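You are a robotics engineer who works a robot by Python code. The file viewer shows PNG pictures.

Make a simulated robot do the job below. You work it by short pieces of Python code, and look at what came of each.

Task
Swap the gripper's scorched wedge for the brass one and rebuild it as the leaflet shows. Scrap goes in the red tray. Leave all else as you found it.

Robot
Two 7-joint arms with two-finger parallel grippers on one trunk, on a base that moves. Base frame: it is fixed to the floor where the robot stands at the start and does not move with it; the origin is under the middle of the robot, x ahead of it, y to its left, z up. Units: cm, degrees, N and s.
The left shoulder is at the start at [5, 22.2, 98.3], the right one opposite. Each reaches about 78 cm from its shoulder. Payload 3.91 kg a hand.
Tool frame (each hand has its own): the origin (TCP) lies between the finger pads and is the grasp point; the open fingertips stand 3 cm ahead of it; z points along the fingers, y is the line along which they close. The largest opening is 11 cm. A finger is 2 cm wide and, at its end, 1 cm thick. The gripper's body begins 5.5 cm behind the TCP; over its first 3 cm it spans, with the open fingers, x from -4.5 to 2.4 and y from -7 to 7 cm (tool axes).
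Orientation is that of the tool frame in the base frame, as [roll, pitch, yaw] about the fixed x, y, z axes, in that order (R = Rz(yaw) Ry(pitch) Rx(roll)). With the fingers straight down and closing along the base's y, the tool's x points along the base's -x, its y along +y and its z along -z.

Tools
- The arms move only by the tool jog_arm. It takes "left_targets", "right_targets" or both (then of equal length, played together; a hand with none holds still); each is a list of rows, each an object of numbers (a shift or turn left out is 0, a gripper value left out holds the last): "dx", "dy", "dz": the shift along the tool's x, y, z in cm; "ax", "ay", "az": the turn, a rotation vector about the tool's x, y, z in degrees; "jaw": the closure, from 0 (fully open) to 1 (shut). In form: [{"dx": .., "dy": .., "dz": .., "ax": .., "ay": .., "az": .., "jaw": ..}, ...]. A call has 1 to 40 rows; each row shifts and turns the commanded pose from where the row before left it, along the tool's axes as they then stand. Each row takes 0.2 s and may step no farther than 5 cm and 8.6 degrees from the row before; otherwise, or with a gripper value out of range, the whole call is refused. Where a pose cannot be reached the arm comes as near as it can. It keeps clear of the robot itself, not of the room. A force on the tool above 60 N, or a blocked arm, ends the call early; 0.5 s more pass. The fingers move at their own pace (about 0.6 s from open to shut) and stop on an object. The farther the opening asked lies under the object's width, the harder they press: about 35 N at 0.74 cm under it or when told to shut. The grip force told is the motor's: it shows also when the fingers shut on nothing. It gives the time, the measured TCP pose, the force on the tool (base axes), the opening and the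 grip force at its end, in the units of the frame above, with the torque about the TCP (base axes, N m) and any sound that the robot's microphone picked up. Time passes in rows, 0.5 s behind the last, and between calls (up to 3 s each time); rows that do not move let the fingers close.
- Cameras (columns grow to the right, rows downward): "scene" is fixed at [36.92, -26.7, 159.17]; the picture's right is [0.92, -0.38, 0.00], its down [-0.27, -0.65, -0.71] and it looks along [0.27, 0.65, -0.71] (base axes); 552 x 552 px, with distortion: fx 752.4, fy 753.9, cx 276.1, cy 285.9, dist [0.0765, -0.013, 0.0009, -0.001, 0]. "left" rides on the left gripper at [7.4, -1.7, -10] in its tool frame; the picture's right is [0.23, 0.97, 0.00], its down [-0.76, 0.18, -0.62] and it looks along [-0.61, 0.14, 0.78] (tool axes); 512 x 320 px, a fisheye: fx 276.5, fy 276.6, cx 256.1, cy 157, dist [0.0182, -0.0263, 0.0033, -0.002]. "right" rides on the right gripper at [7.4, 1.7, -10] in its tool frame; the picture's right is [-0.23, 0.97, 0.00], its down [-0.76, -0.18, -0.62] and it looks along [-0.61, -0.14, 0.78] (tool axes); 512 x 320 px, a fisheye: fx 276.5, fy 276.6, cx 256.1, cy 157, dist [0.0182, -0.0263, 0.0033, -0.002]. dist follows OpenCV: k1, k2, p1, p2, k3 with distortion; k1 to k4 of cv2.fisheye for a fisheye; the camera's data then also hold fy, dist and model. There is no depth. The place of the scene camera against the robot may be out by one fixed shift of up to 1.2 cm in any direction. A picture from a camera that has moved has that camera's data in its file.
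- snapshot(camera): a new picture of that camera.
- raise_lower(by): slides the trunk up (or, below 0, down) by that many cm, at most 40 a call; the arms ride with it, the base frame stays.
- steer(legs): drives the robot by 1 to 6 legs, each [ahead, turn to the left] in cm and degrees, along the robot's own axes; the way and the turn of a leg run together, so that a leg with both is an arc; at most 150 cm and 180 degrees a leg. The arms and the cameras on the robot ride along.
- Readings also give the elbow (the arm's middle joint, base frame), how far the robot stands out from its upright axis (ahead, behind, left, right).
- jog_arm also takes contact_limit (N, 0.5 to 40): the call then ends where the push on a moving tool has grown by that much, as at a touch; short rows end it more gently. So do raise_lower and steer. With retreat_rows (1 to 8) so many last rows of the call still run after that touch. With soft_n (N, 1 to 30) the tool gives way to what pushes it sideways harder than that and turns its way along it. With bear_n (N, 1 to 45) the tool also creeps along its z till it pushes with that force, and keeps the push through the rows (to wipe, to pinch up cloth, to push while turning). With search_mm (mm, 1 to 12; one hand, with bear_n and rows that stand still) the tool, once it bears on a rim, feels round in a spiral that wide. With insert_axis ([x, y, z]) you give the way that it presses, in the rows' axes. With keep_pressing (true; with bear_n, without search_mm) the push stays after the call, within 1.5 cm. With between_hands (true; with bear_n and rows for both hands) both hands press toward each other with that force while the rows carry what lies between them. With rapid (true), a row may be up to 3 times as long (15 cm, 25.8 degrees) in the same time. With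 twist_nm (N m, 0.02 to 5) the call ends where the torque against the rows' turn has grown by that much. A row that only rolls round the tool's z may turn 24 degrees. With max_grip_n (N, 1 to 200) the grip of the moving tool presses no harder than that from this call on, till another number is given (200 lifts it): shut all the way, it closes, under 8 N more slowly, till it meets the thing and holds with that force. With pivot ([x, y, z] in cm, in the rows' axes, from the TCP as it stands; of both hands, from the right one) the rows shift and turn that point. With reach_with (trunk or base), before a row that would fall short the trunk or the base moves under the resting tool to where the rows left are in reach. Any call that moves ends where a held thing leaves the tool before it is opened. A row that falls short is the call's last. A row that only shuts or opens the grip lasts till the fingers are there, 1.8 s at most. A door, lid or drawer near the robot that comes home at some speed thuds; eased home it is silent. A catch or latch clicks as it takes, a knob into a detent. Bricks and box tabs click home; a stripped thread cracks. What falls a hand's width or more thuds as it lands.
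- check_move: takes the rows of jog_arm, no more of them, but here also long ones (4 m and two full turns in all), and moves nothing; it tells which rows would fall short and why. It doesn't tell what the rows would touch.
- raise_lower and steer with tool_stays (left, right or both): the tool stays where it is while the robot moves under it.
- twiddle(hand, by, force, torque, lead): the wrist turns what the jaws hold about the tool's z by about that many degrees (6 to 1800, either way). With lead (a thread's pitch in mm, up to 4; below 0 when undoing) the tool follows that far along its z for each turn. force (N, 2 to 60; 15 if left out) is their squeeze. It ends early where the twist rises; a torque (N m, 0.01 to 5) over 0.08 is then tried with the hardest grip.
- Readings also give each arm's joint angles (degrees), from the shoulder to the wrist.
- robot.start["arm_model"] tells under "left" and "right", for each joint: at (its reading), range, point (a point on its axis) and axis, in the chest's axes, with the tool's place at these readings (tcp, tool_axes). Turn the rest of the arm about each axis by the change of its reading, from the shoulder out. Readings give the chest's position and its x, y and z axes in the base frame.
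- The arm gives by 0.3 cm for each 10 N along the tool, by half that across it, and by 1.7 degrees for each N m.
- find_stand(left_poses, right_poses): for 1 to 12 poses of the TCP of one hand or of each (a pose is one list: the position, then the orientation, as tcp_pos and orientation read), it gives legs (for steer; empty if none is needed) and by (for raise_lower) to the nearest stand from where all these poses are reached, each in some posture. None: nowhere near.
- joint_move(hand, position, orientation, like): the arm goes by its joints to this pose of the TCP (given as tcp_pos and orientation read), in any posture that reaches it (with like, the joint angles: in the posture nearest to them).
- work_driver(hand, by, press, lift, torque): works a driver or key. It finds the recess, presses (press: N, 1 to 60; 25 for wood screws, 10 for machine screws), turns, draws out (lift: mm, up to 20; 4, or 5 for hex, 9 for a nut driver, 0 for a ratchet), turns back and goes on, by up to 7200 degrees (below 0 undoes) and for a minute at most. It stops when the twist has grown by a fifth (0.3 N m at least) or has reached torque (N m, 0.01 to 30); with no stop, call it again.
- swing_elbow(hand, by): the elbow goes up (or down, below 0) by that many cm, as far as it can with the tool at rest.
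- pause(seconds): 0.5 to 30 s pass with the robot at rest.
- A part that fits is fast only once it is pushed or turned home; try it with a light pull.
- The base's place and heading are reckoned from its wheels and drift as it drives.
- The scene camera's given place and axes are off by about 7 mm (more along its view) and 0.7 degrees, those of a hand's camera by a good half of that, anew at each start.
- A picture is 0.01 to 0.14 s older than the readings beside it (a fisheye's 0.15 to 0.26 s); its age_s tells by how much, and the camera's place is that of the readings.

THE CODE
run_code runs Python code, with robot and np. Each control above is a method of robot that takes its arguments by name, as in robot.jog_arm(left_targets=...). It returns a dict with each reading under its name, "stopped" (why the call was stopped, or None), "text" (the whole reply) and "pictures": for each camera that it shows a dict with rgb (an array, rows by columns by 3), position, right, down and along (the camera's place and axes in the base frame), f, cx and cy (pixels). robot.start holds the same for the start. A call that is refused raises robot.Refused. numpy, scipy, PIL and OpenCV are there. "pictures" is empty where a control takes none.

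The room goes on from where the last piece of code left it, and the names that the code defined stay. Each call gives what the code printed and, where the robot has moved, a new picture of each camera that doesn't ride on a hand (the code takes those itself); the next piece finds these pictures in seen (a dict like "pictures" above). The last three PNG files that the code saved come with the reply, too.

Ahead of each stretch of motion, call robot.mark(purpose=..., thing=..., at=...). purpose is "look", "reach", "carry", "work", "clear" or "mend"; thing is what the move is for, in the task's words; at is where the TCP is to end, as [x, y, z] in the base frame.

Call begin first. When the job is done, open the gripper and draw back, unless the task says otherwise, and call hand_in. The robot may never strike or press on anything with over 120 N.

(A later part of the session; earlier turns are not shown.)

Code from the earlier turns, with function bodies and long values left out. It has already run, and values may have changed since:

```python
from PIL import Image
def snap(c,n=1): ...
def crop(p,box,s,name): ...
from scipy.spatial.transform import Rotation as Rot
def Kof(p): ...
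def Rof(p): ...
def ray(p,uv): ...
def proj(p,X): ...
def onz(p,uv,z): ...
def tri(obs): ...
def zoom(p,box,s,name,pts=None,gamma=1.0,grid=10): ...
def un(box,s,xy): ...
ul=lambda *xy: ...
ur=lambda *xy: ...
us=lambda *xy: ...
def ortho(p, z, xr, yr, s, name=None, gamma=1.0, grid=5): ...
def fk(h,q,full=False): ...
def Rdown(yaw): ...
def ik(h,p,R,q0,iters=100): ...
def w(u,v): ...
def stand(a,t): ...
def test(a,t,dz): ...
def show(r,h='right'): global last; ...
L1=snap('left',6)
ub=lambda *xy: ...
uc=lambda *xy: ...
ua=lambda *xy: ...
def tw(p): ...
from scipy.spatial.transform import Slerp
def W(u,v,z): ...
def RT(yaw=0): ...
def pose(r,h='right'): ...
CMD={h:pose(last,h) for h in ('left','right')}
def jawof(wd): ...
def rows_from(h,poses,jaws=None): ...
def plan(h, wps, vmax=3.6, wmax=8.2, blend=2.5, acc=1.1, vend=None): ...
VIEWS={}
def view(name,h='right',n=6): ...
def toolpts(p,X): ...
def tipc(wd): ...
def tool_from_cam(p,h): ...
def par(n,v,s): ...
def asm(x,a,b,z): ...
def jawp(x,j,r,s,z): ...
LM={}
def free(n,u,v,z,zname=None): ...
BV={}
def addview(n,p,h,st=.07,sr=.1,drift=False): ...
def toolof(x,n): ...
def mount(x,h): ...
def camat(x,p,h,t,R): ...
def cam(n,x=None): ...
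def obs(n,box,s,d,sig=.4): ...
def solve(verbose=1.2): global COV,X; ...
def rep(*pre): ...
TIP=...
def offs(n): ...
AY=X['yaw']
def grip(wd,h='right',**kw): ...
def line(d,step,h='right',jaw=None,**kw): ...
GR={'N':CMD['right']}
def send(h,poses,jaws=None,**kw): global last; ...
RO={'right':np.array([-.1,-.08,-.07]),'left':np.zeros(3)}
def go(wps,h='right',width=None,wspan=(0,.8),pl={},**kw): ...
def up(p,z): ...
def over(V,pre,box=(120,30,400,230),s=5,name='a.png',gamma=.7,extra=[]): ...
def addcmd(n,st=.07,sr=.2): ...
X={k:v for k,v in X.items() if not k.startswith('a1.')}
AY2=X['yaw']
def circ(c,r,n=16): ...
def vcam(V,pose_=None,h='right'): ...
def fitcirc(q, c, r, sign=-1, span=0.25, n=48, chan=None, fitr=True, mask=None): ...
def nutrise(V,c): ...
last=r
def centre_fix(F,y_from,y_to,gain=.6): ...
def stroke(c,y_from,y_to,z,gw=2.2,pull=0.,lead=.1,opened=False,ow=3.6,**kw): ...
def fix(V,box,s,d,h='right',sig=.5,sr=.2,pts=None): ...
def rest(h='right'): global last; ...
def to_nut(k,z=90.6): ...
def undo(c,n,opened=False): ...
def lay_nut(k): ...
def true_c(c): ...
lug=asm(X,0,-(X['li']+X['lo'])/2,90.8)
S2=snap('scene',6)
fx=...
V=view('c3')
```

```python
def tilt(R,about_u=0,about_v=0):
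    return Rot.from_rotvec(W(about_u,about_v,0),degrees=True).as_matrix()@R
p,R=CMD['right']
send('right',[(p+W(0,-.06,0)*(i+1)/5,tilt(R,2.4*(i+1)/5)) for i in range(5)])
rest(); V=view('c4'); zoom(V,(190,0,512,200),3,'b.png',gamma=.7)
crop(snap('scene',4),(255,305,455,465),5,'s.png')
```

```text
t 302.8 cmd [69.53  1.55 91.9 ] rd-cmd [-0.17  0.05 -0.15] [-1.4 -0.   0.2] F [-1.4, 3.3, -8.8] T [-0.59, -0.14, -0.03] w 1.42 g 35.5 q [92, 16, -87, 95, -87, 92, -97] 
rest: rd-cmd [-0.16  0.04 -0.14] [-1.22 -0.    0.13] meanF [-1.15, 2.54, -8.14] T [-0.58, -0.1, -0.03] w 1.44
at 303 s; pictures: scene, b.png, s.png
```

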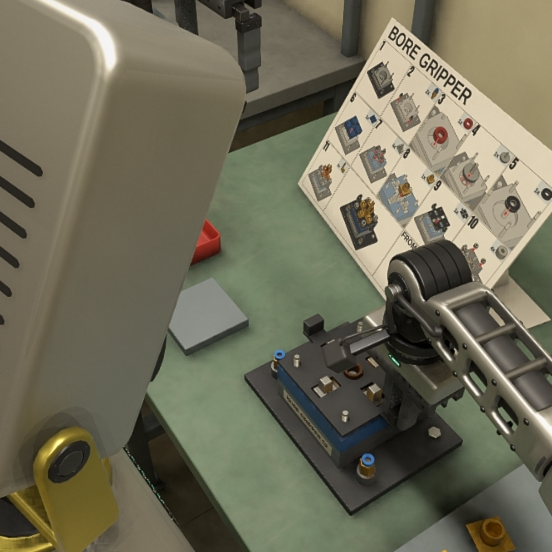

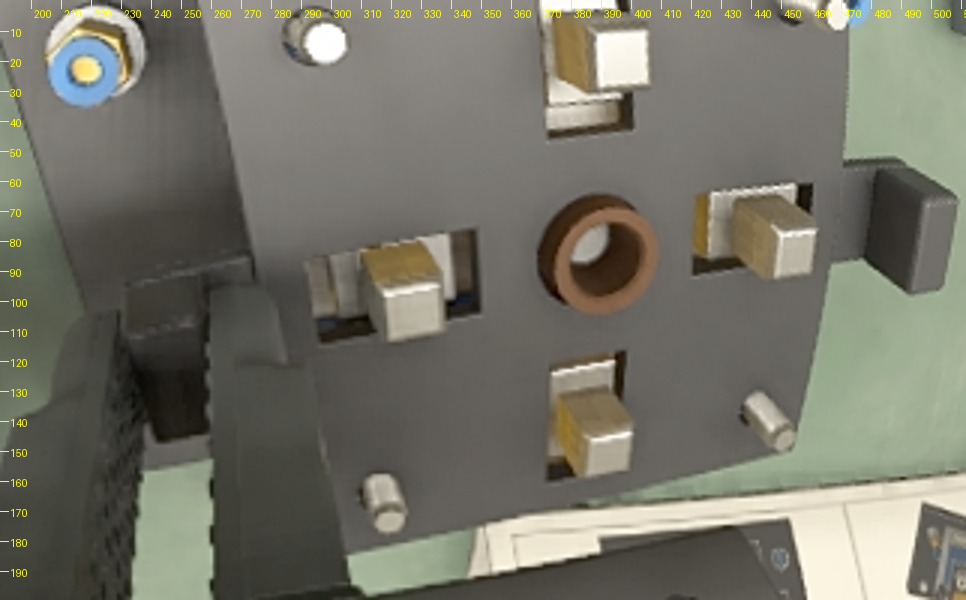

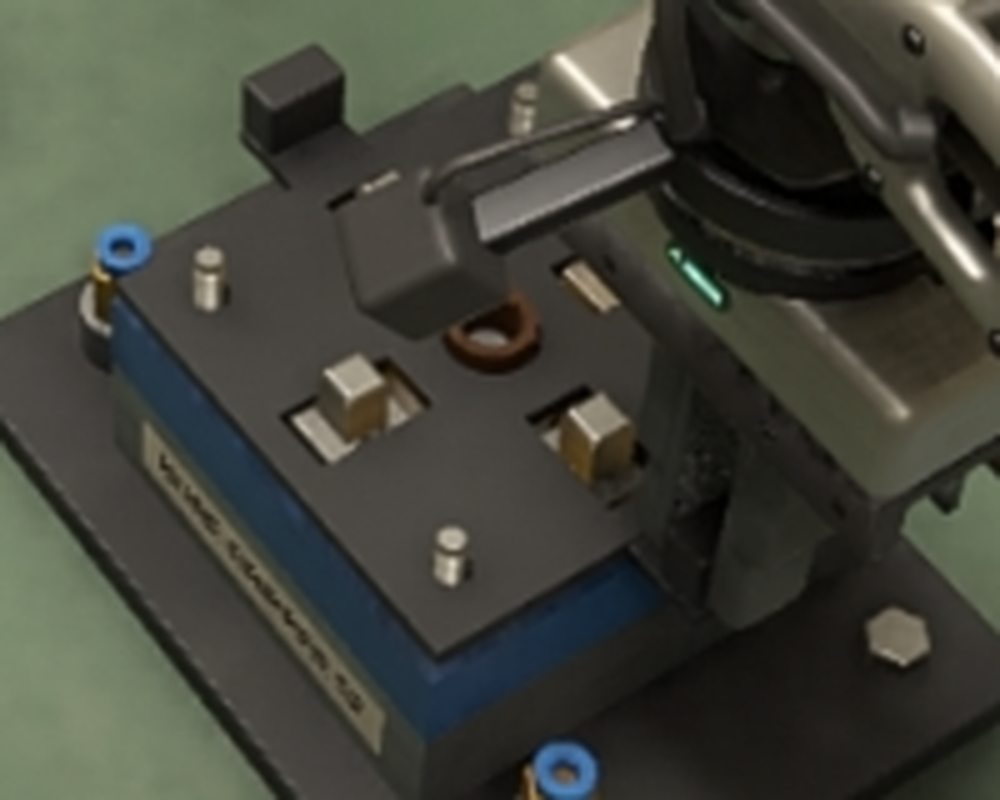

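```python
robot.mark(purpose='mend',thing='cover of the gripper',at=GR['cover'][0].round(1).tolist())
p,R=CMD['right']; p1,R1_=GR['cover']
sl=Slerp([0,1],Rot.from_matrix([R,R1_]))
send('right',[(p+(p1-p)*(i+1)/6,sl((i+1)/6).as_matrix()) for i in range(6)])
rest(); V=view('c5'); zoom(V,(190,0,512,200),3,'b.png',gamma=.7)
CH=np.array(last['chest position']); CR=np.array(last['chest axes']).T; print(CH)
def ikw(h,p,R,q0,dz=0): return ik(h,CR.T@(p-CH-[0,0,dz]),CR.T@R,q0,120)
qr=last['right_joint angles']; ql=[101,32,-99,106,98,-84,71]
for dz in (0,8):
  print('dz',dz)
  for u,v in ((61.3,24.8),(59.5,22.3),(58.5,22.3),(54.3,1.6)):
    q,e,m=ikw('right',W(u,v,85.3),RT(0),qr,dz); print(' right',u,v,q.round(),round(e,2),round(m))
  for u,v,z,l in ((69.4,17.95,90.9,0),(69.4,17.95,96,0),(59.5,38.7,85.3,0),(79.8,-13.3,86,0),(79.8,-13.3,86,-20),(79.8,-13.3,93,-20),(69.4,17.95,90.9,-20),(69.4,17.95,96,-20)):
    q,e,m=ikw('left',W(u,v,z),tilt(RT(0),0,l),ql,dz); print(' left',u,v,z,l,q.round(),round(e,2),round(m))
print(ikw('left',W(69.4,17.95,90.9),RT(0),last['left_joint angles']))
ortho(cam('L0'),81.5,(42,72),(28,75),22,'a.png')
```

```text
t 304.8 cmd [69.53  1.61 90.9 ] rd-cmd [-0.25  0.03  0.25] [0.3 0.3 0. ] F [1.7, 0.6, 1.4] T [0.2, 0.14, 0.01] w 1.39 g 34.9 q [92, 15, -88, 94, -88, 92, -97] 
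rest: rd-cmd [-0.26  0.03  0.25] [ 0.16  0.23 -0.08] meanF [1.55, 1.74, 2.34] T [0.13, 0.06, -0.01] w 1.36
[ 27.86   3.58 107.7 ]
dz 0
 right 61.3 24.8 [ 86. -23. -93.  52. -92.  87. -93.] 8.37 0
 right 59.5 22.3 [ 87. -23. -94.  64. -91.  86. -86.] 2.74 0
 right 58.5 22.3 [ 87. -23. -94.  66. -91.  86. -84.] 2.75 0
 right 54.3 1.6 [  96.   11. -102.  122.  -91.   78.  -65.] 0.0 22
 left 69.4 17.95 90.9 0 [ 101.   43. -100.  107.   97.  -86.   59.] 0.0 29
 left 69.4 17.95 96 0 [ 109.   42. -101.  105.  104.  -89.   58.] 0.0 26
 left 59.5 38.7 85.3 0 [ 84.  86. -90. 119.  86. -84.  29.] 0.0 25
 left 79.8 -13.3 86 0 [ 86. -23. -88.  12.  85. -88.  42.] 12.06 0
 left 79.8 -13.3 86 -20 [ 85. -18. -92.  52.  68. -79.  68.] 0.0 5
 left 79.8 -13.3 93 -20 [ 96. -18. -92.  52.  79. -82.  67.] 0.0 5
 left 69.4 17.95 90.9 -20 [ 97.  50. -96. 123.  75. -80.  71.] 0.0 21
 left 69.4 17.95 96 -20 [107.  49. -96. 121.  84. -82.  69.] 0.0 23
dz 8
 right 61.3 24.8 [  71.  -23.  -93.   47. -106.   84.  -95.] 9.83 0
 right 59.5 22.3 [  72.  -23.  -95.   59. -105.   85.  -89.] 3.48 0
 right 58.5 22.3 [  72.  -23.  -95.   61. -106.   85.  -87.] 3.35 0
 right 54.3 1.6 [  81.   11. -106.  118. -107.   79.  -66.] 0.0 26
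 left 69.4 17.95 90.9 0 [ 87.  43. -97. 106.  85. -82.  60.] 0.0 33
 left 69.4 17.95 96 0 [ 96.  43. -99. 107.  93. -84.  59.] 0.0 31
 left 59.5 38.7 85.3 0 [ 69.  82. -91. 115.  78. -72.  30.] 0.0 29
 left 79.8 -13.3 86 0 [ 77. -23. -86.   2.  77. -80.  35.] 16.96 0
 left 79.8 -13.3 86 -20 [ 73. -20. -90.  46.  56. -74.  66.] 0.0 3
 left 79.8 -13.3 93 -20 [ 84. -18. -92.  52.  67. -79.  68.] 0.0 5
 left 69.4 17.95 90.9 -20 [ 82.  49. -95. 121.  60. -76.  72.] 0.0 23
 left 69.4 17.95 96 -20 [ 92.  50. -96. 123.  69. -79.  71.] 0.0 21
(array([-57.07168411, 144.8547867 ,  51.93083294, 106.78535628,
       112.12574978, -67.17495817,  54.01837992]), np.float64(1.7815915193478806e-14), np.float64(2.1452133034761403))
at 305 s; pictures: scene, b.png, a.png
```

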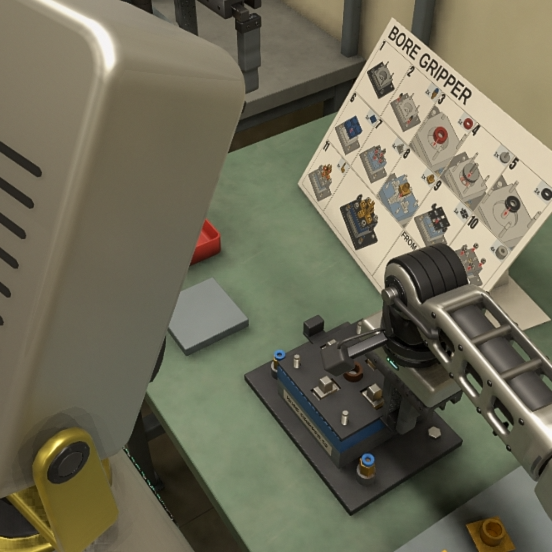

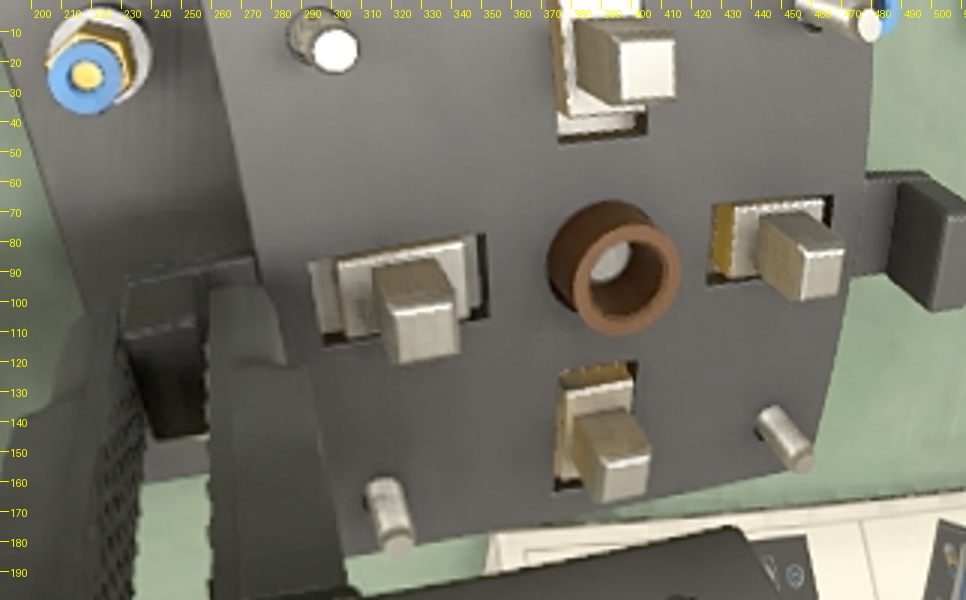

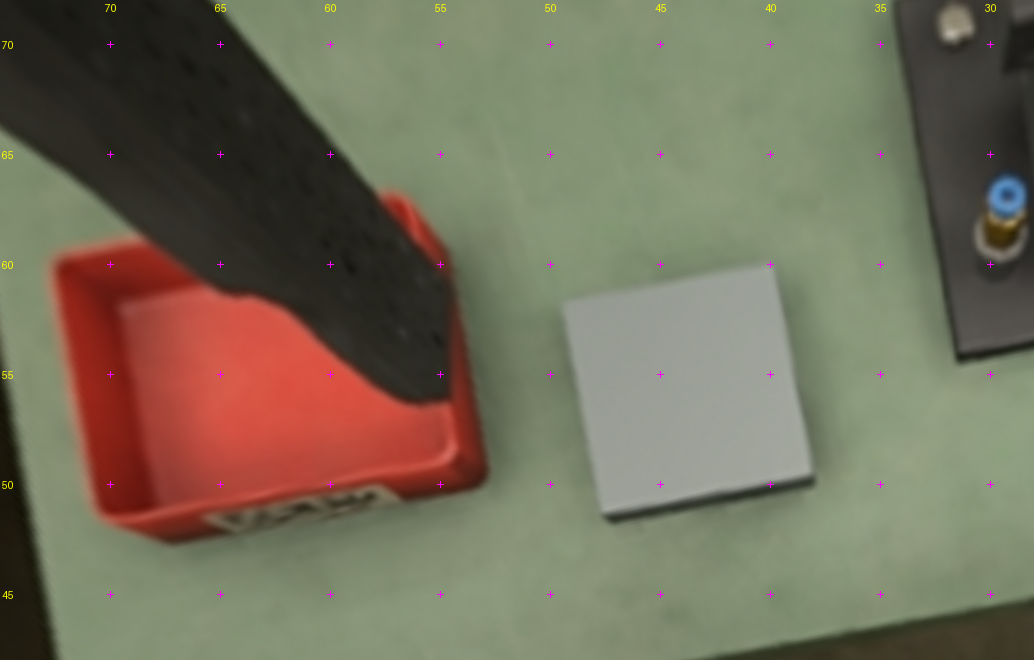

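```python
def Rleft(lean,yaw=90): return tilt(RT(AY2+yaw),-lean,0)
print(Rleft(25)[:,2].round(2), tw(Rleft(25)[:,2]))
for lean in (15,20,25,30):
    for u,v,z in ((69.4,19,90.9),(69.4,21,101),(79.5,-12.5,86),(79.5,-12.5,94),(78.5,-14,86)):
        q,e,m=ikw('left',W(u,v,z),Rleft(lean),[101,32,-99,106,98,-84,-20]); print(' left',lean,u,v,z,q.round(),round(e,2),round(m))
qa=np.array(last['left_joint angles']); qb,_,_=ikw('left',W(68,25,106),Rleft(25),[101,42,-99,106,98,-84,-20]); print(qb.round())
for s in np.linspace(0,1,11):
    p,R,pts,_=fk('left',qa+(qb-qa)*s,True); print(round(s,1),tw(CH+CR@p),'z axis',tw(CR@R[:,2]),'elbow',tw(CH+CR@pts[3]),'wrist',tw(CH+CR@pts[5]))
```

```text
[ 0.07 -0.42 -0.91] [-0.   -0.42 -0.91]
 left 15 69.4 19 90.9 [ 98.  52. -97. 107. 104. -76. 140.] 0.0 32
 left 15 69.4 21 101 [114.  52. -99. 102. 117. -86. 136.] 0.0 29
 left 15 79.5 -12.5 86 [ 86. -14. -90.  42.  96. -76. 141.] 0.0 9
 left 15 79.5 -12.5 94 [ 96. -15. -90.  41. 104. -82. 142.] 0.0 8
 left 15 78.5 -14 86 [ 86. -16. -90.  42.  95. -76. 143.] 0.0 7
 left 20 69.4 19 90.9 [ 96.  54. -95. 107. 107. -74. 136.] 0.0 36
 left 20 69.4 21 101 [111.  55. -96. 102. 118. -85. 134.] 0.0 30
 left 20 79.5 -12.5 86 [ 85. -11. -90.  47.  98. -72. 141.] 0.0 12
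 left 20 79.5 -12.5 94 [ 95. -11. -89.  47. 106. -77. 143.] 0.0 12
 left 20 78.5 -14 86 [ 85. -12. -90.  47.  98. -71. 144.] 0.0 11
 left 25 69.4 19 90.9 [ 93.  57. -93. 106. 110. -72. 133.] 0.0 38
 left 25 69.4 21 101 [107.  57. -93. 102. 120. -83. 132.] 0.0 32
 left 25 79.5 -12.5 86 [ 84.  -7. -89.  51. 100. -67. 141.] 0.0 16
 left 25 79.5 -12.5 94 [ 94.  -7. -89.  51. 107. -73. 143.] 0.0 16
 left 25 78.5 -14 86 [ 84.  -9. -90.  51. 100. -67. 143.] 0.0 14
 left 30 69.4 19 90.9 [ 90.  58. -90. 106. 113. -70. 129.] 0.0 38
 left 30 69.4 21 101 [104.  59. -89. 101. 123. -81. 130.] 0.0 34
 left 30 79.5 -12.5 86 [ 83.  -4. -89.  54. 103. -63. 139.] 0.0 19
 left 30 79.5 -12.5 94 [ 92.  -4. -88.  55. 109. -69. 142.] 0.0 19
 left 30 78.5 -14 86 [ 83.  -6. -90.  55. 102. -62. 142.] 0.0 17
[115.  61. -93.  98. 125. -92. 129.]
0.0 [ 68.42  37.6  117.89] z axis [ 0. -0. -1.] elbow [ 41.29  41.11 127.62] wrist [ 68.41  37.61 136.89]
0.1 [ 63.89  44.37 118.55] z axis [ 0.08 -0.05 -1.  ] elbow [ 35.54  43.83 126.71] wrist [ 62.3   45.23 137.46]
0.2 [ 59.8   49.24 116.79] z axis [ 0.16 -0.13 -0.98] elbow [ 30.89  46.17 124.01] wrist [ 56.84  51.69 135.4 ]
0.3 [ 57.31  51.82 113.25] z axis [ 0.21 -0.24 -0.95] elbow [ 27.91  48.1  120.1 ] wrist [ 53.23  56.39 131.24]
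0.4 [ 56.97  51.98 109.07] z axis [ 0.25 -0.36 -0.9 ] elbow [ 26.92  49.58 115.72] wrist [ 52.2   58.89 126.12]
0.5 [ 58.59  49.84 105.45] z axis [ 0.25 -0.48 -0.84] elbow [ 27.91  50.55 111.69] wrist [ 53.77  58.98 121.4 ]
0.6 [ 61.4   45.8  103.22] z axis [ 0.22 -0.57 -0.79] elbow [ 30.56  51.   108.74] wrist [ 57.24  56.68 118.23]
0.7 [ 64.37  40.49 102.61] z axis [ 0.16 -0.62 -0.77] elbow [ 34.29  50.9  107.43] wrist [ 61.42  52.3  117.19]
0.8 [ 66.64  34.68 103.28] z axis [ 0.08 -0.62 -0.78] elbow [ 38.35  50.23 108.02] wrist [ 65.1   46.39 118.17]
0.9 [ 67.82  29.25 104.6 ] z axis [ 0.02 -0.55 -0.84] elbow [ 41.96  48.99 110.48] wrist [ 67.39  39.68 120.47]
1.0 [ 68.  25. 106.] z axis [ 0.   -0.42 -0.91] elbow [ 44.41  47.2  114.49] wrist [ 68.    33.02 123.22]
at 305 s; pictures: none, as the robot has not moved
```

```python
RL=Rleft(20); zL=RL[:,2]
tipL=asm(X,0,8.0,87.7); gLug=tipL-3*zL; hov=gLug-12*zL; print(tw(gLug),tw(hov))
qb,e,m=ikw('left',hov,RL,[101,42,-99,106,98,-84,120]); print(qb.round(),e,m)
robot.mark(purpose='reach',thing='cover of the gripper, left lug',at=gLug.round(1).tolist())
r=robot.joint_move(hand='left',position=hov.round(2).tolist(),orientation=Rot.from_matrix(RL).as_euler('xyz',degrees=True).round(2).tolist(),like=qb.round(1).tolist()); last=r
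show(r,'left'); CMD['left']=(hov,RL)
rest('left'); print(last['right_mean force'],last['right_tcp_pos'],last['chest position'])
V=view('l0','left'); q=vcam(V,h='left')
zoom(V,(100,0,460,230),3,'a.png',gamma=.7,pts=proj(q,[LM[k](X) for k in LM if k.startswith(('nut','fit','cover','lug','hex','plate'))]))
a=zoom(L1,(120,60,180,120),10,'b.png',gamma=.55,grid=5); b=zoom(L1,(320,105,380,165),10,'b.png',gamma=.55,grid=5); Image.fromarray(np.hstack([a,b])).save('b.png')
```

```text
[69.44 18.79 90.52] [ 69.44  22.89 101.8 ]
[110.  57. -94. 100. 119. -88. 132.] 1.5850198028789155e-07 27.40729528612134
t 310.1 stopped None | left [64.35, 34.59, 101.79] [179.7, -19.8, -79.6] F [0.3, 0.0, -1.1] T [0.02, -0.02, 0.03] w 10.99 g 0.2 q [106.2, 56.7, -88.8, 100.2, 116.6, -89.8, 132.8]
rest: rd-cmd [-0.05  0.04  0.02] [-0.02  0.12 -0.15] meanF [-0.14, -0.49, -0.03] T [0.0, 0.01, 0.0] w 10.99
[1.51, 1.8, 3.31] [67.91, 13.63, 91.15] [27.83, 3.61, 107.82]
at 311 s; pictures: scene, a.png, b.png
```

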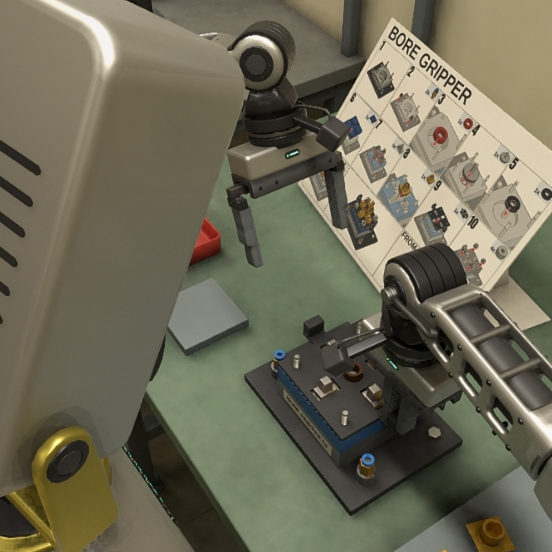

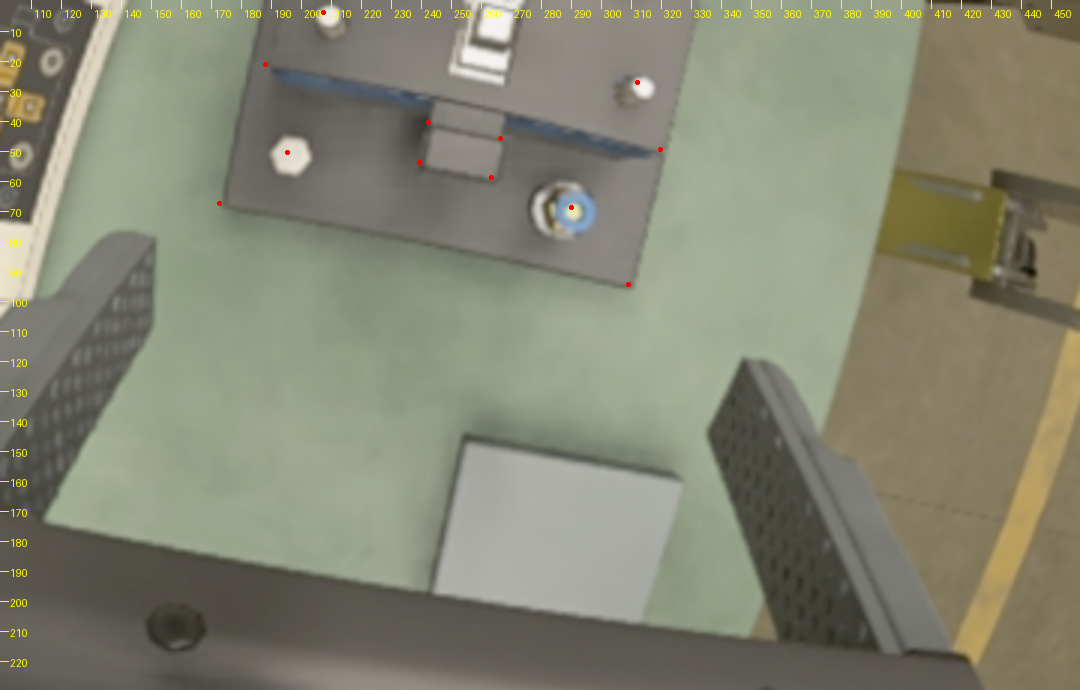

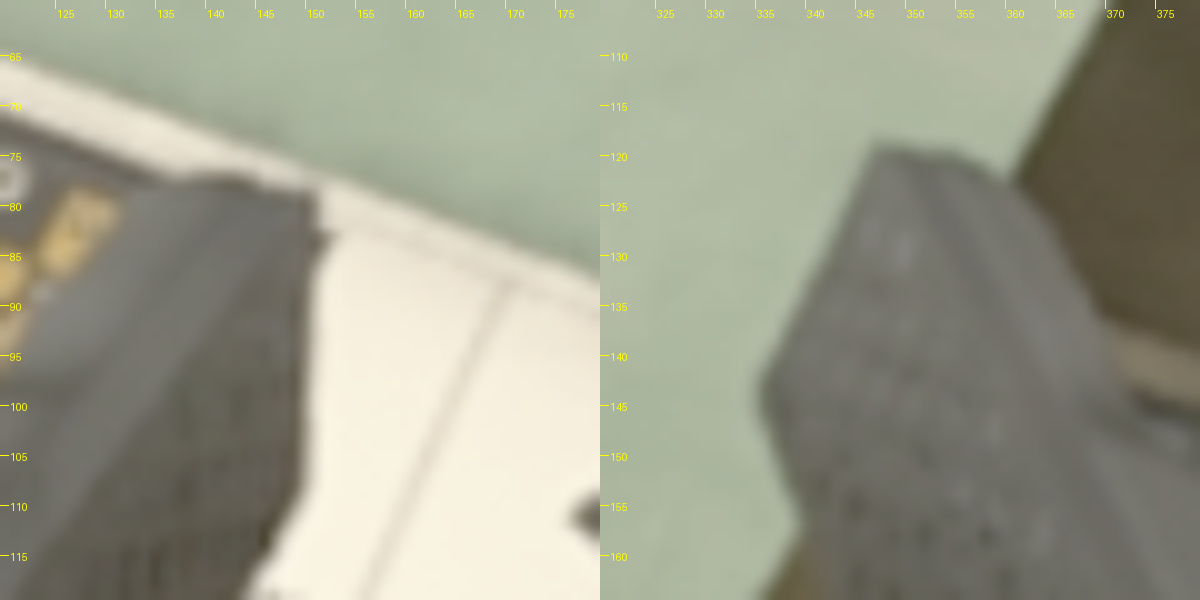

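```python
p=VIEWS['l0']; BV['l0']=(p,'left',p['cmd'])
for i in range(3): par(f'l0.t{i}',0,.25); par(f'l0.r{i}',0,.2)
obs('l0',(100,0),3,{'hexL':(291,156),'fitL':(574,212),'nutNL':(643,88),'plateFL':(224,207),'plateNL':(633,288),'lugLFo':(422,165),'lugLNo':(498,181),'coverNL':(664,152),'coverFL':(270,66)},.5)
TIP+=[('left',11,1,-1,un((120,60),10,(317,190)),.5),('left',11,-1,-1,un((120,60),10,(305,497)),.8),('left',11,1,1,un((320,105),10,(272,140)),.5),('left',11,-1,1,un((320,105),10,(155,392)),.8)]
solve(); rep('left','l0','cu','cv','yaw','right')
t,R=toolof(X,'l0'); print(tw(t-hov),tw(Rot.from_matrix(R@RL.T).as_rotvec(degrees=True)))
```

```text
rms px 0.32 big: [('right', 'tip4.19 1 1', [-1.5, 0.0])]
right.t0=-0.31(0.04) right.r0=-0.20(0.09) right.t1=0.34(0.03) right.r1=0.09(0.12) right.t2=0.28(0.05) right.r2=0.62(0.12) left.t0=-0.10(0.05) left.r0=0.24(0.13) left.t1=0.35(0.05) left.r1=0.11(0.16) left.t2=-0.16(0.05) left.r2=-0.03(0.13) cu=69.50(0.04) cv=9.76(0.04) yaw=0.53(0.13) l0.t0=0.18(0.07) l0.r0=-0.05(0.18) l0.t1=0.05(0.07) l0.r1=-0.09(0.17) l0.t2=-0.03(0.11) l0.r2=0.01(0.15)
[ 0.18  0.02 -0.03] [-0.06 -0.08  0.01]
at 311 s; pictures: none, as the robot has not moved
```

```python
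CMD['left']=(t,RL); RO['left']=np.array([-.2,0,.03])
go([(gLug+W(.02,0,0),RL)],h='left',width=3.5,wspan=(0,.6),pl=dict(vmax=2.2,acc=.8))
rest('left'); print(last['right_mean force'],last['right_tcp_pos'])
V=view('l1','left'); q=vcam(V,h='left')
zoom(V,(120,0,400,220),4,'a.png',gamma=.7,pts=proj(q,[LM[k](X) for k in LM if k.startswith(('nut','fit','cover','lug','hex','plate'))]))
crop(snap('scene',4),(235,255,455,465),4,'s.png')
```

```text
t 312.7 cmd [69.46 18.79 90.52] rd-cmd [-0.22  0.07  0.07] [-0.   0.2 -0.1] F [-0.4, -0.8, 0.6] T [-0.03, 0.03, -0.02] w 3.47 g 0.1 q [96, 54, -96, 107, 107, -73, 137] 
rest: rd-cmd [-0.22  0.07  0.09] [-0.04  0.21 -0.08] meanF [0.18, 0.15, -0.2] T [0.01, 0.01, -0.02] w 3.47
[1.23, 1.66, 3.4] [67.91, 13.63, 91.15]
at 313 s; pictures: scene, a.png, s.png
```

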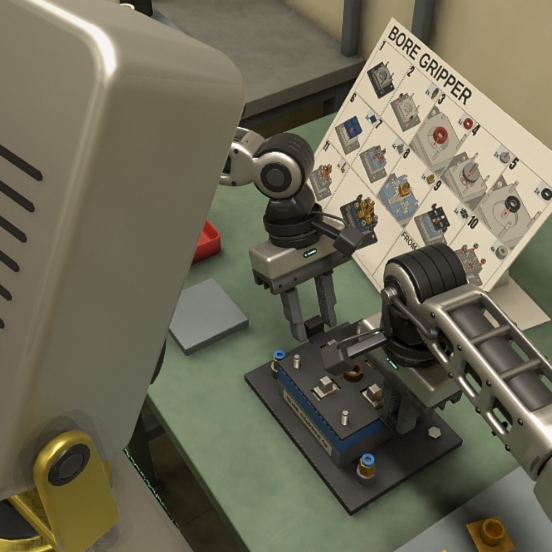

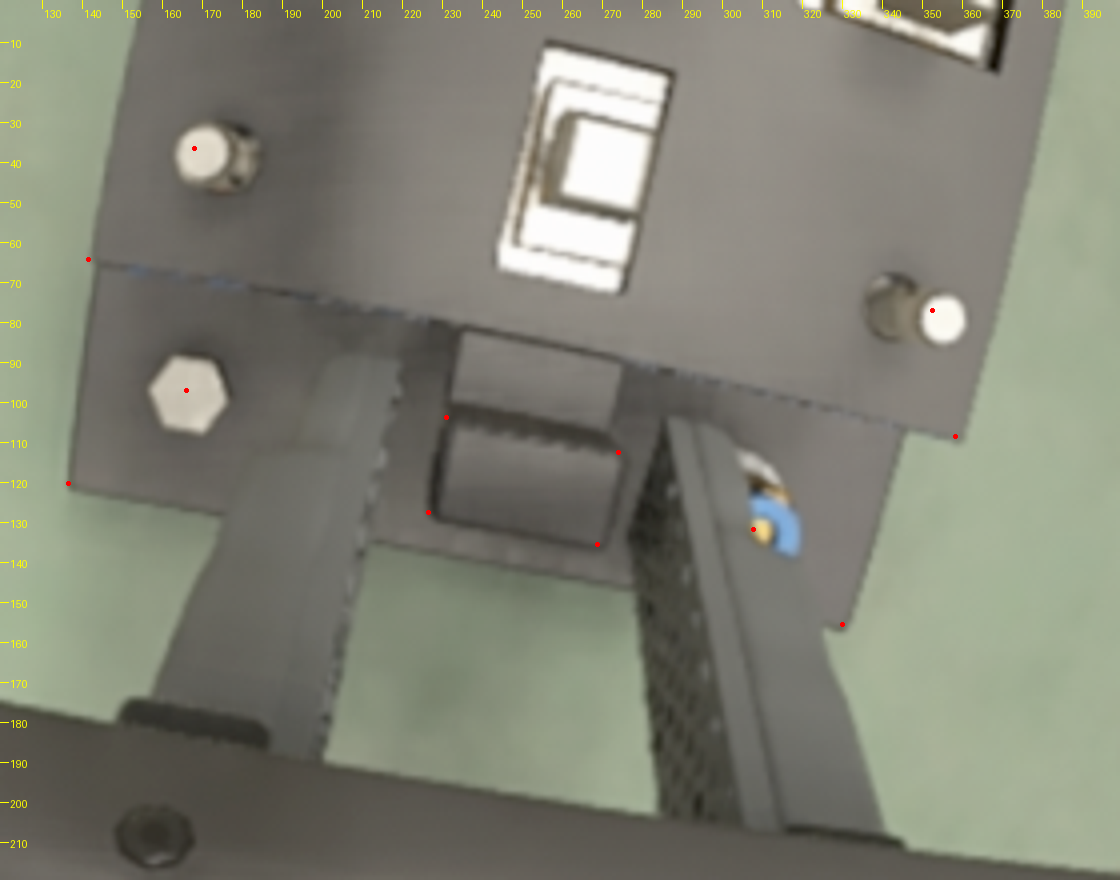

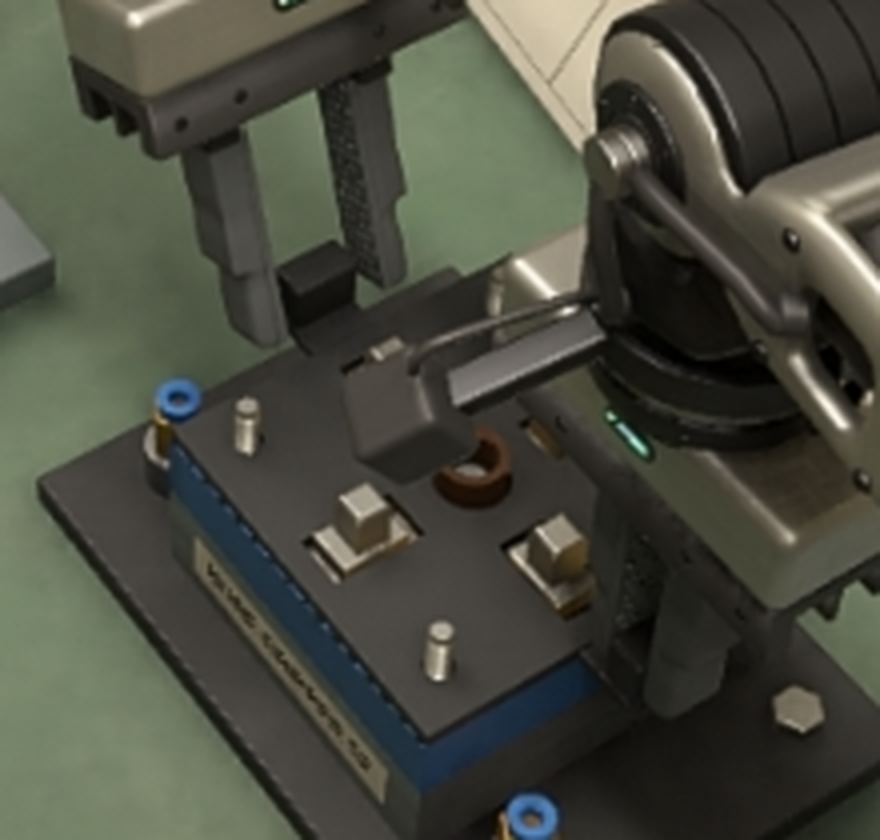

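```python
def send2(D,extra=None,check=True,**kw):
    # D: displacements from the present commanded poses, the same for both hands (extra: per-hand offset blended in)
    global last
    P={}; n=len(D)
    for h in ('left','right'):
        e=np.zeros(3) if not extra or h not in extra else np.array(extra[h])
        P[h]=[(CMD[h][0]+d+e*min(1,(i+1)/min(n,2)),CMD[h][1]) for i,d in enumerate(D)]
    a={h+'_targets':rows_from(h,P[h]) for h in P}
    if check:
        c=robot.check_move(**a)
        if 'every row is in reach' not in c['text']: raise RuntimeError(c['text'])
    p0={h:CMD[h][0] for h in P}
    r=robot.jog_arm(**a,**kw); last=r
    if r['stopped']:
        d=D[-1]/np.linalg.norm(D[-1]); s=np.mean([(pose(r,h)[0]-RO[h]-p0[h])@d for h in P])
        for h in P: CMD[h]=(p0[h]+d*s,CMD[h][1])
    else:
        for h in P: CMD[h]=P[h][-1]
    known=('t:','left_','right_','trunk travel','robot x','stands out','chest ','right joints allow','left joints allow')
    print('t',r['t'],[l for l in r['text'].split('\n') if not l.startswith(known)])
    for h in P:
        p,R=pose(r,h); print(' ',h,'cmd',tw(CMD[h][0]),'rd-cmd',(tw(p)-tw(CMD[h][0])).round(2),Rot.from_matrix(R@CMD[h][1].T).as_rotvec(degrees=True).round(1),'F',r[h+'_contact_force'],'T',r[h+'_wrist_torque'],'w',r[h+'_grip_width'],'q',np.round(r[h+'_joint angles']).astype(int).tolist())
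    return r
def rest2():
    global last
    last=robot.pause(seconds=.5)
    for h in ('left','right'): print(' rest',h,'rd-cmd',(tw(pose(last,h)[0])-tw(CMD[h][0])).round(2),'meanF(uvz)',tw(last[h+'_mean force']),'T',last[h+'_wrist_torque'],'w',last[h+'_grip_width'])
robot.mark(purpose='work',thing='cover of the gripper',at=(gLug+[0,0,3]).round(1).tolist())
send('left',[(CMD['left'][0]+RL@[0,.07,0],RL)],[1.0])
rest2(); view('l2','left'); view('c6')
GR['coverL']=CMD['left']; GR['coverR']=(CMD['right'][0]+[.02,.02,.1],CMD['right'][1])
r=send2([np.array([0,0,.3*(i+1)]) for i in range(10)],extra={'right':[.02,.02,.1]},contact_limit=15)
rest2(); VL=view('l3','left'); VR=view('c7')
zoom(VL,(120,0,400,220),3,'a.png',gamma=.7); zoom(VR,(190,0,512,200),3,'b.png',gamma=.7)
crop(snap('scene',4),(235,255,455,465),4,'s.png')
```

```text
t 313.8 cmd [69.39 18.79 90.52] rd-cmd [-0.2   0.08  0.09] [-0.   0.2 -0.1] F [-0.5, 0.1, 0.2] T [-0.01, 0.09, -0.06] w 2.39 g 34.6 q [96, 54, -96, 107, 107, -73, 137] 
 rest left rd-cmd [-0.2   0.08  0.09] meanF(uvz) [-0.04 -0.62  0.26] T [-0.06, -0.05, -0.06] w 2.4
 rest right rd-cmd [-0.28  0.02  0.25] meanF(uvz) [1.78 1.62 3.2 ] T [0.06, 0.02, -0.05] w 1.36
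t 316.7 []
  left cmd [69.39 18.79 93.52] rd-cmd [-0.2  -0.06 -0.15] [-0.1  0.2  0. ] F [-0.9, 4.2, -2.9] T [-0.06, -0.03, -0.04] w 2.39 q [98, 54, -94, 107, 109, -77, 137]
  right cmd [69.55  1.63 94.  ] rd-cmd [-0.18 -0.16 -0.13] [-0.3  0.1  0. ] F [-0.1, -3.7, -5.3] T [0.01, 0.05, 0.03] w 1.36 q [94, 14, -85, 93, -85, 96, -97]
 rest left rd-cmd [-0.19 -0.06 -0.14] meanF(uvz) [-0.19  3.72 -3.7 ] T [-0.09, -0.04, 0.01] w 2.39
 rest right rd-cmd [-0.18 -0.17 -0.12] meanF(uvz) [ 0.03 -3.56 -4.33] T [0.02, 0.03, 0.03] w 1.36
at 317 s; pictures: scene, a.png, b.png, s.png
```

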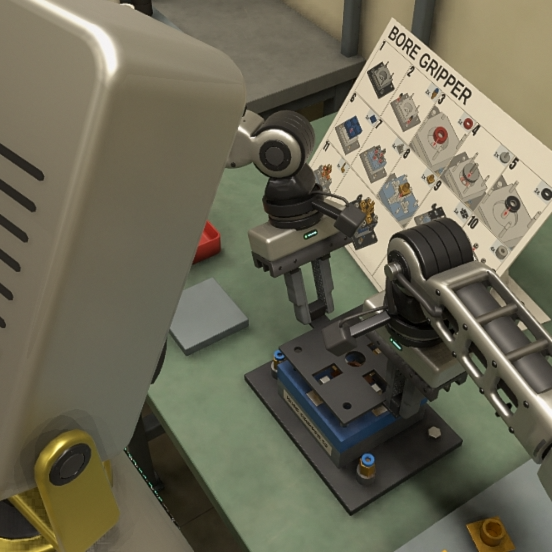

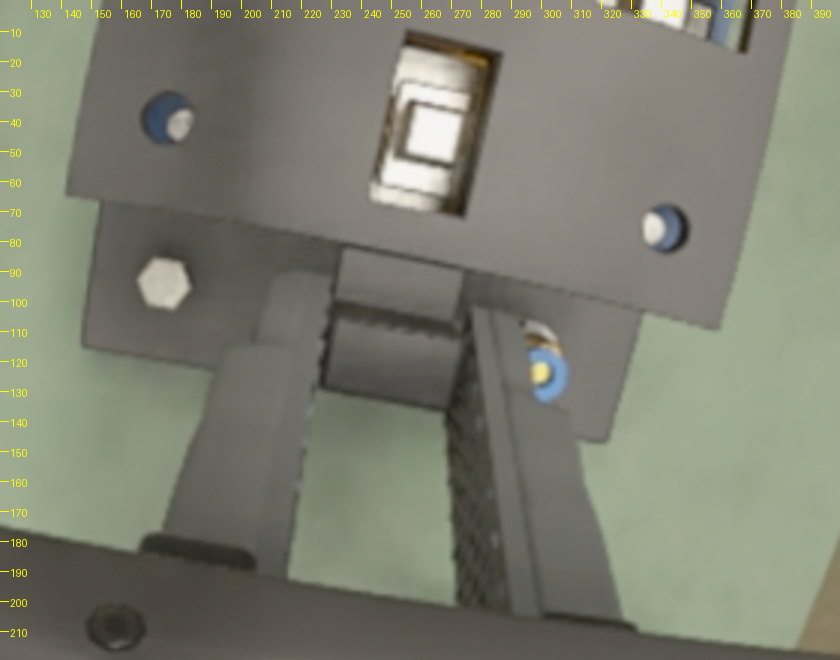

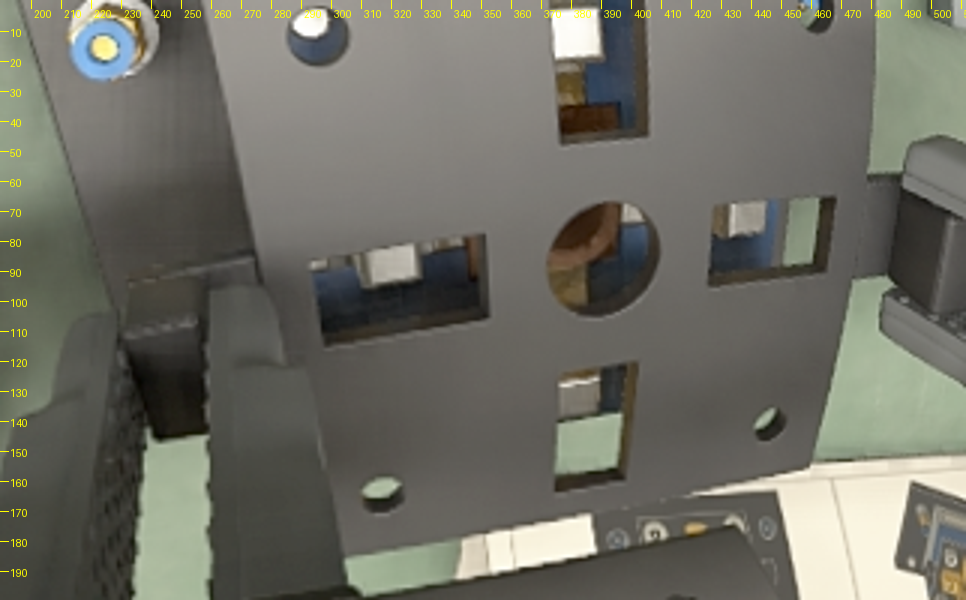

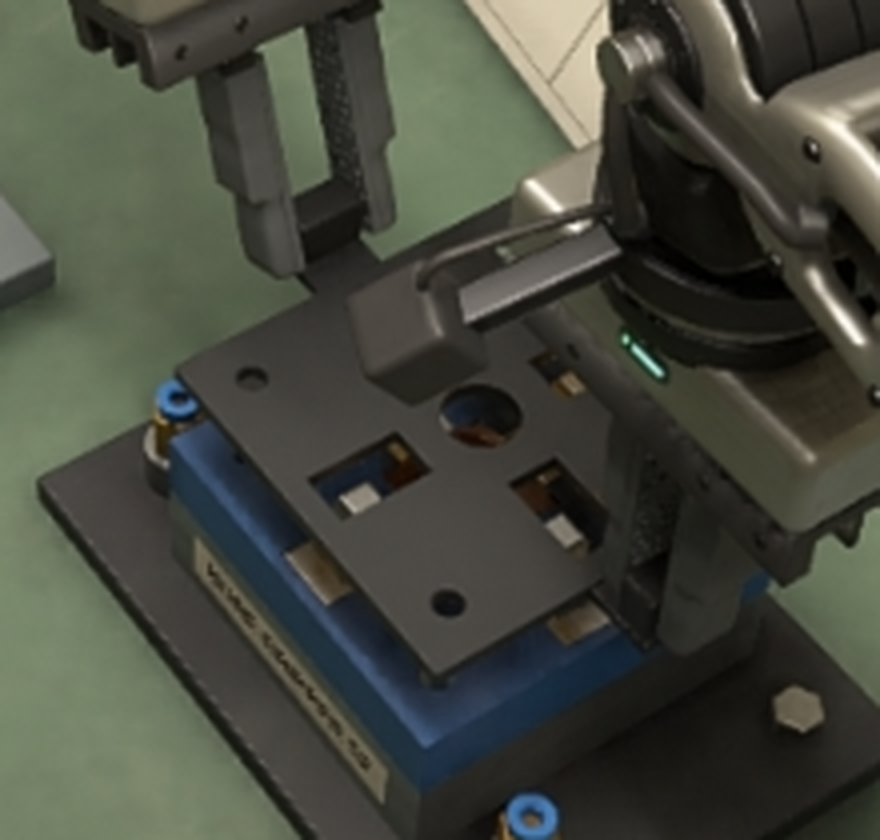

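```python
def path2(ds,**pl):
    p,R=CMD['right']; poses,_=plan('right',[(p+d,R) for d in ds],**pl); return [q-p for q,_ in poses]
DC=W(10.3,-32.4,0)
robot.mark(purpose='carry',thing='cover of the gripper',at=(GR['coverR'][0]+DC+[0,0,-4.7]).round(1).tolist())
r=send2(path2([W(.3,-1.2,1.6),DC+[0,0,0.5],DC+[0,0,-3-3.8]],vmax=2.6,acc=.7,blend=3))
rest2(); VL=view('l4','left'); VR=view('c8')
zoom(VL,(0,0,512,230),2,'a.png',gamma=.7); zoom(VR,(0,0,512,230),2,'b.png',gamma=.7)
S3=snap('scene',8); crop(S3,(255,305,455,465),6,'s.png')
```

```text
t 321.7 []
  left cmd [ 79.69 -13.61  86.72] rd-cmd [-0.13  0.04 -0.13] [-0.1  0.2  0.1] F [0.2, 2.8, -5.1] T [-0.02, 0.13, -0.04] w 2.39 q [88, -13, -95, 44, 104, -70, 140]
  right cmd [ 79.85 -30.77  87.2 ] rd-cmd [-0.14  0.1  -0.18] [-0.2 -0.   0.2] F [0.1, -2.6, -4.3] T [-0.02, -0.17, 0.12] w 1.36 q [85, 56, -86, 86, -93, 90, -147]
 rest left rd-cmd [-0.15  0.05 -0.12] meanF(uvz) [ 0.55  2.32 -3.91] T [-0.01, 0.16, 0.05] w 2.39
 rest right rd-cmd [-0.15  0.11 -0.18] meanF(uvz) [-0.7  -2.12 -4.19] T [0.02, -0.16, 0.12] w 1.36
at 322 s; pictures: scene, a.png, b.png, s.png
```

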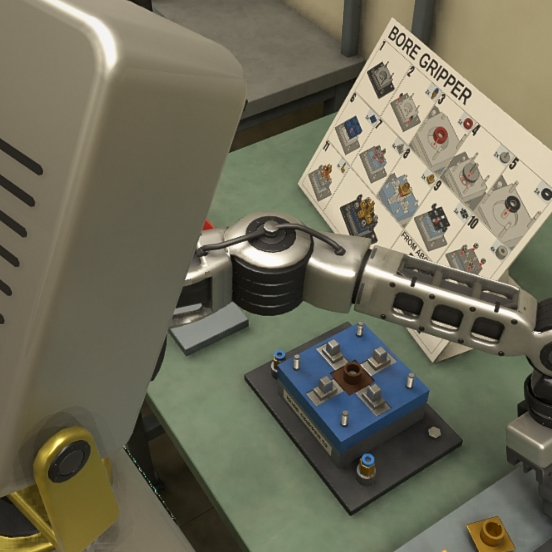

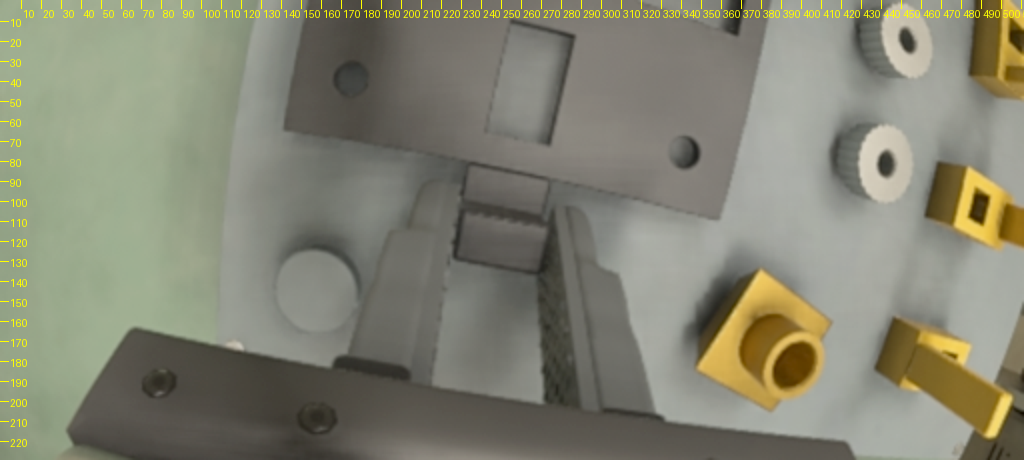

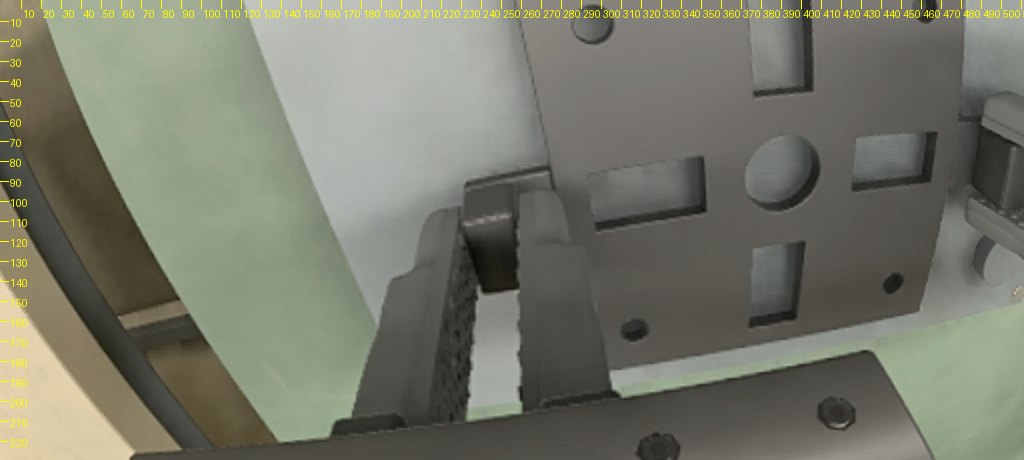

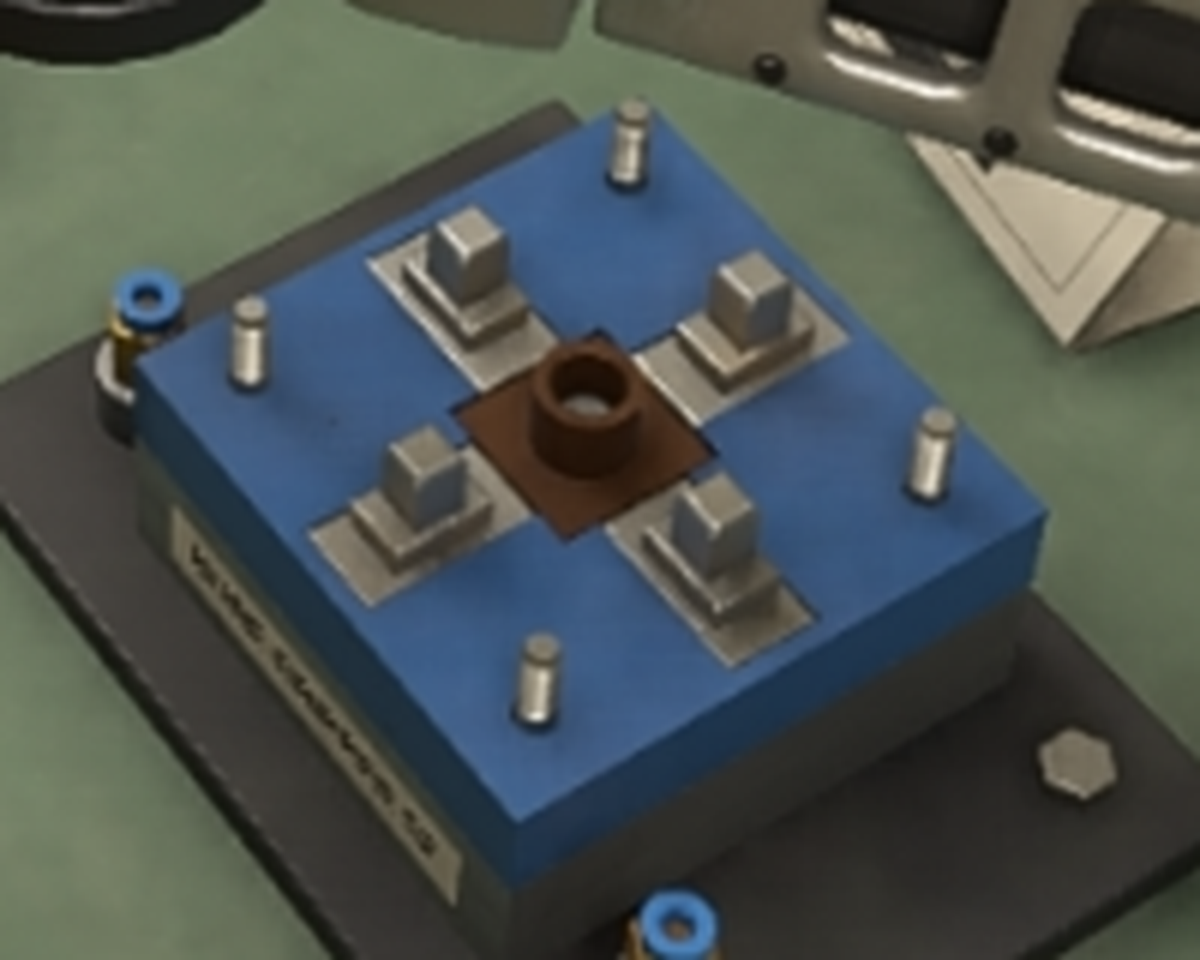

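```python
r=send2([np.array([0,0,-.1*(i+1)]) for i in range(14)],contact_limit=4)
rest2()
```

```text
t 324.7 ["stopped in row 10 (right hand): the force on the tool changed by as much as was asked; the commanded pose now lies on the row's line, as far along as the tool got"]
  left cmd [ 79.69 -13.61  86.1 ] rd-cmd [-0.07  0.02  0.01] [ 0.1 -0.   0. ] F [0.9, -0.7, 0.8] T [-0.02, -0.01, -0.04] w 2.39 q [87, -13, -95, 43, 104, -70, 140]
  right cmd [ 79.85 -30.77  86.58] rd-cmd [-0.2  -0.09 -0.04] [-0.1 -0.1  0.1] F [-0.4, -0.1, -0.8] T [-0.07, -0.1, 0.01] w 1.36 q [85, 56, -86, 86, -93, 89, -146]
 rest left rd-cmd [-0.07  0.03  0.01] meanF(uvz) [ 0.26 -0.17  0.33] T [0.02, 0.06, -0.05] w 2.39
 rest right rd-cmd [-0.21 -0.08 -0.04] meanF(uvz) [-0.33 -2.22 -0.34] T [-0.01, -0.09, 0.07] w 1.36
at 325 s; pictures: scene
```

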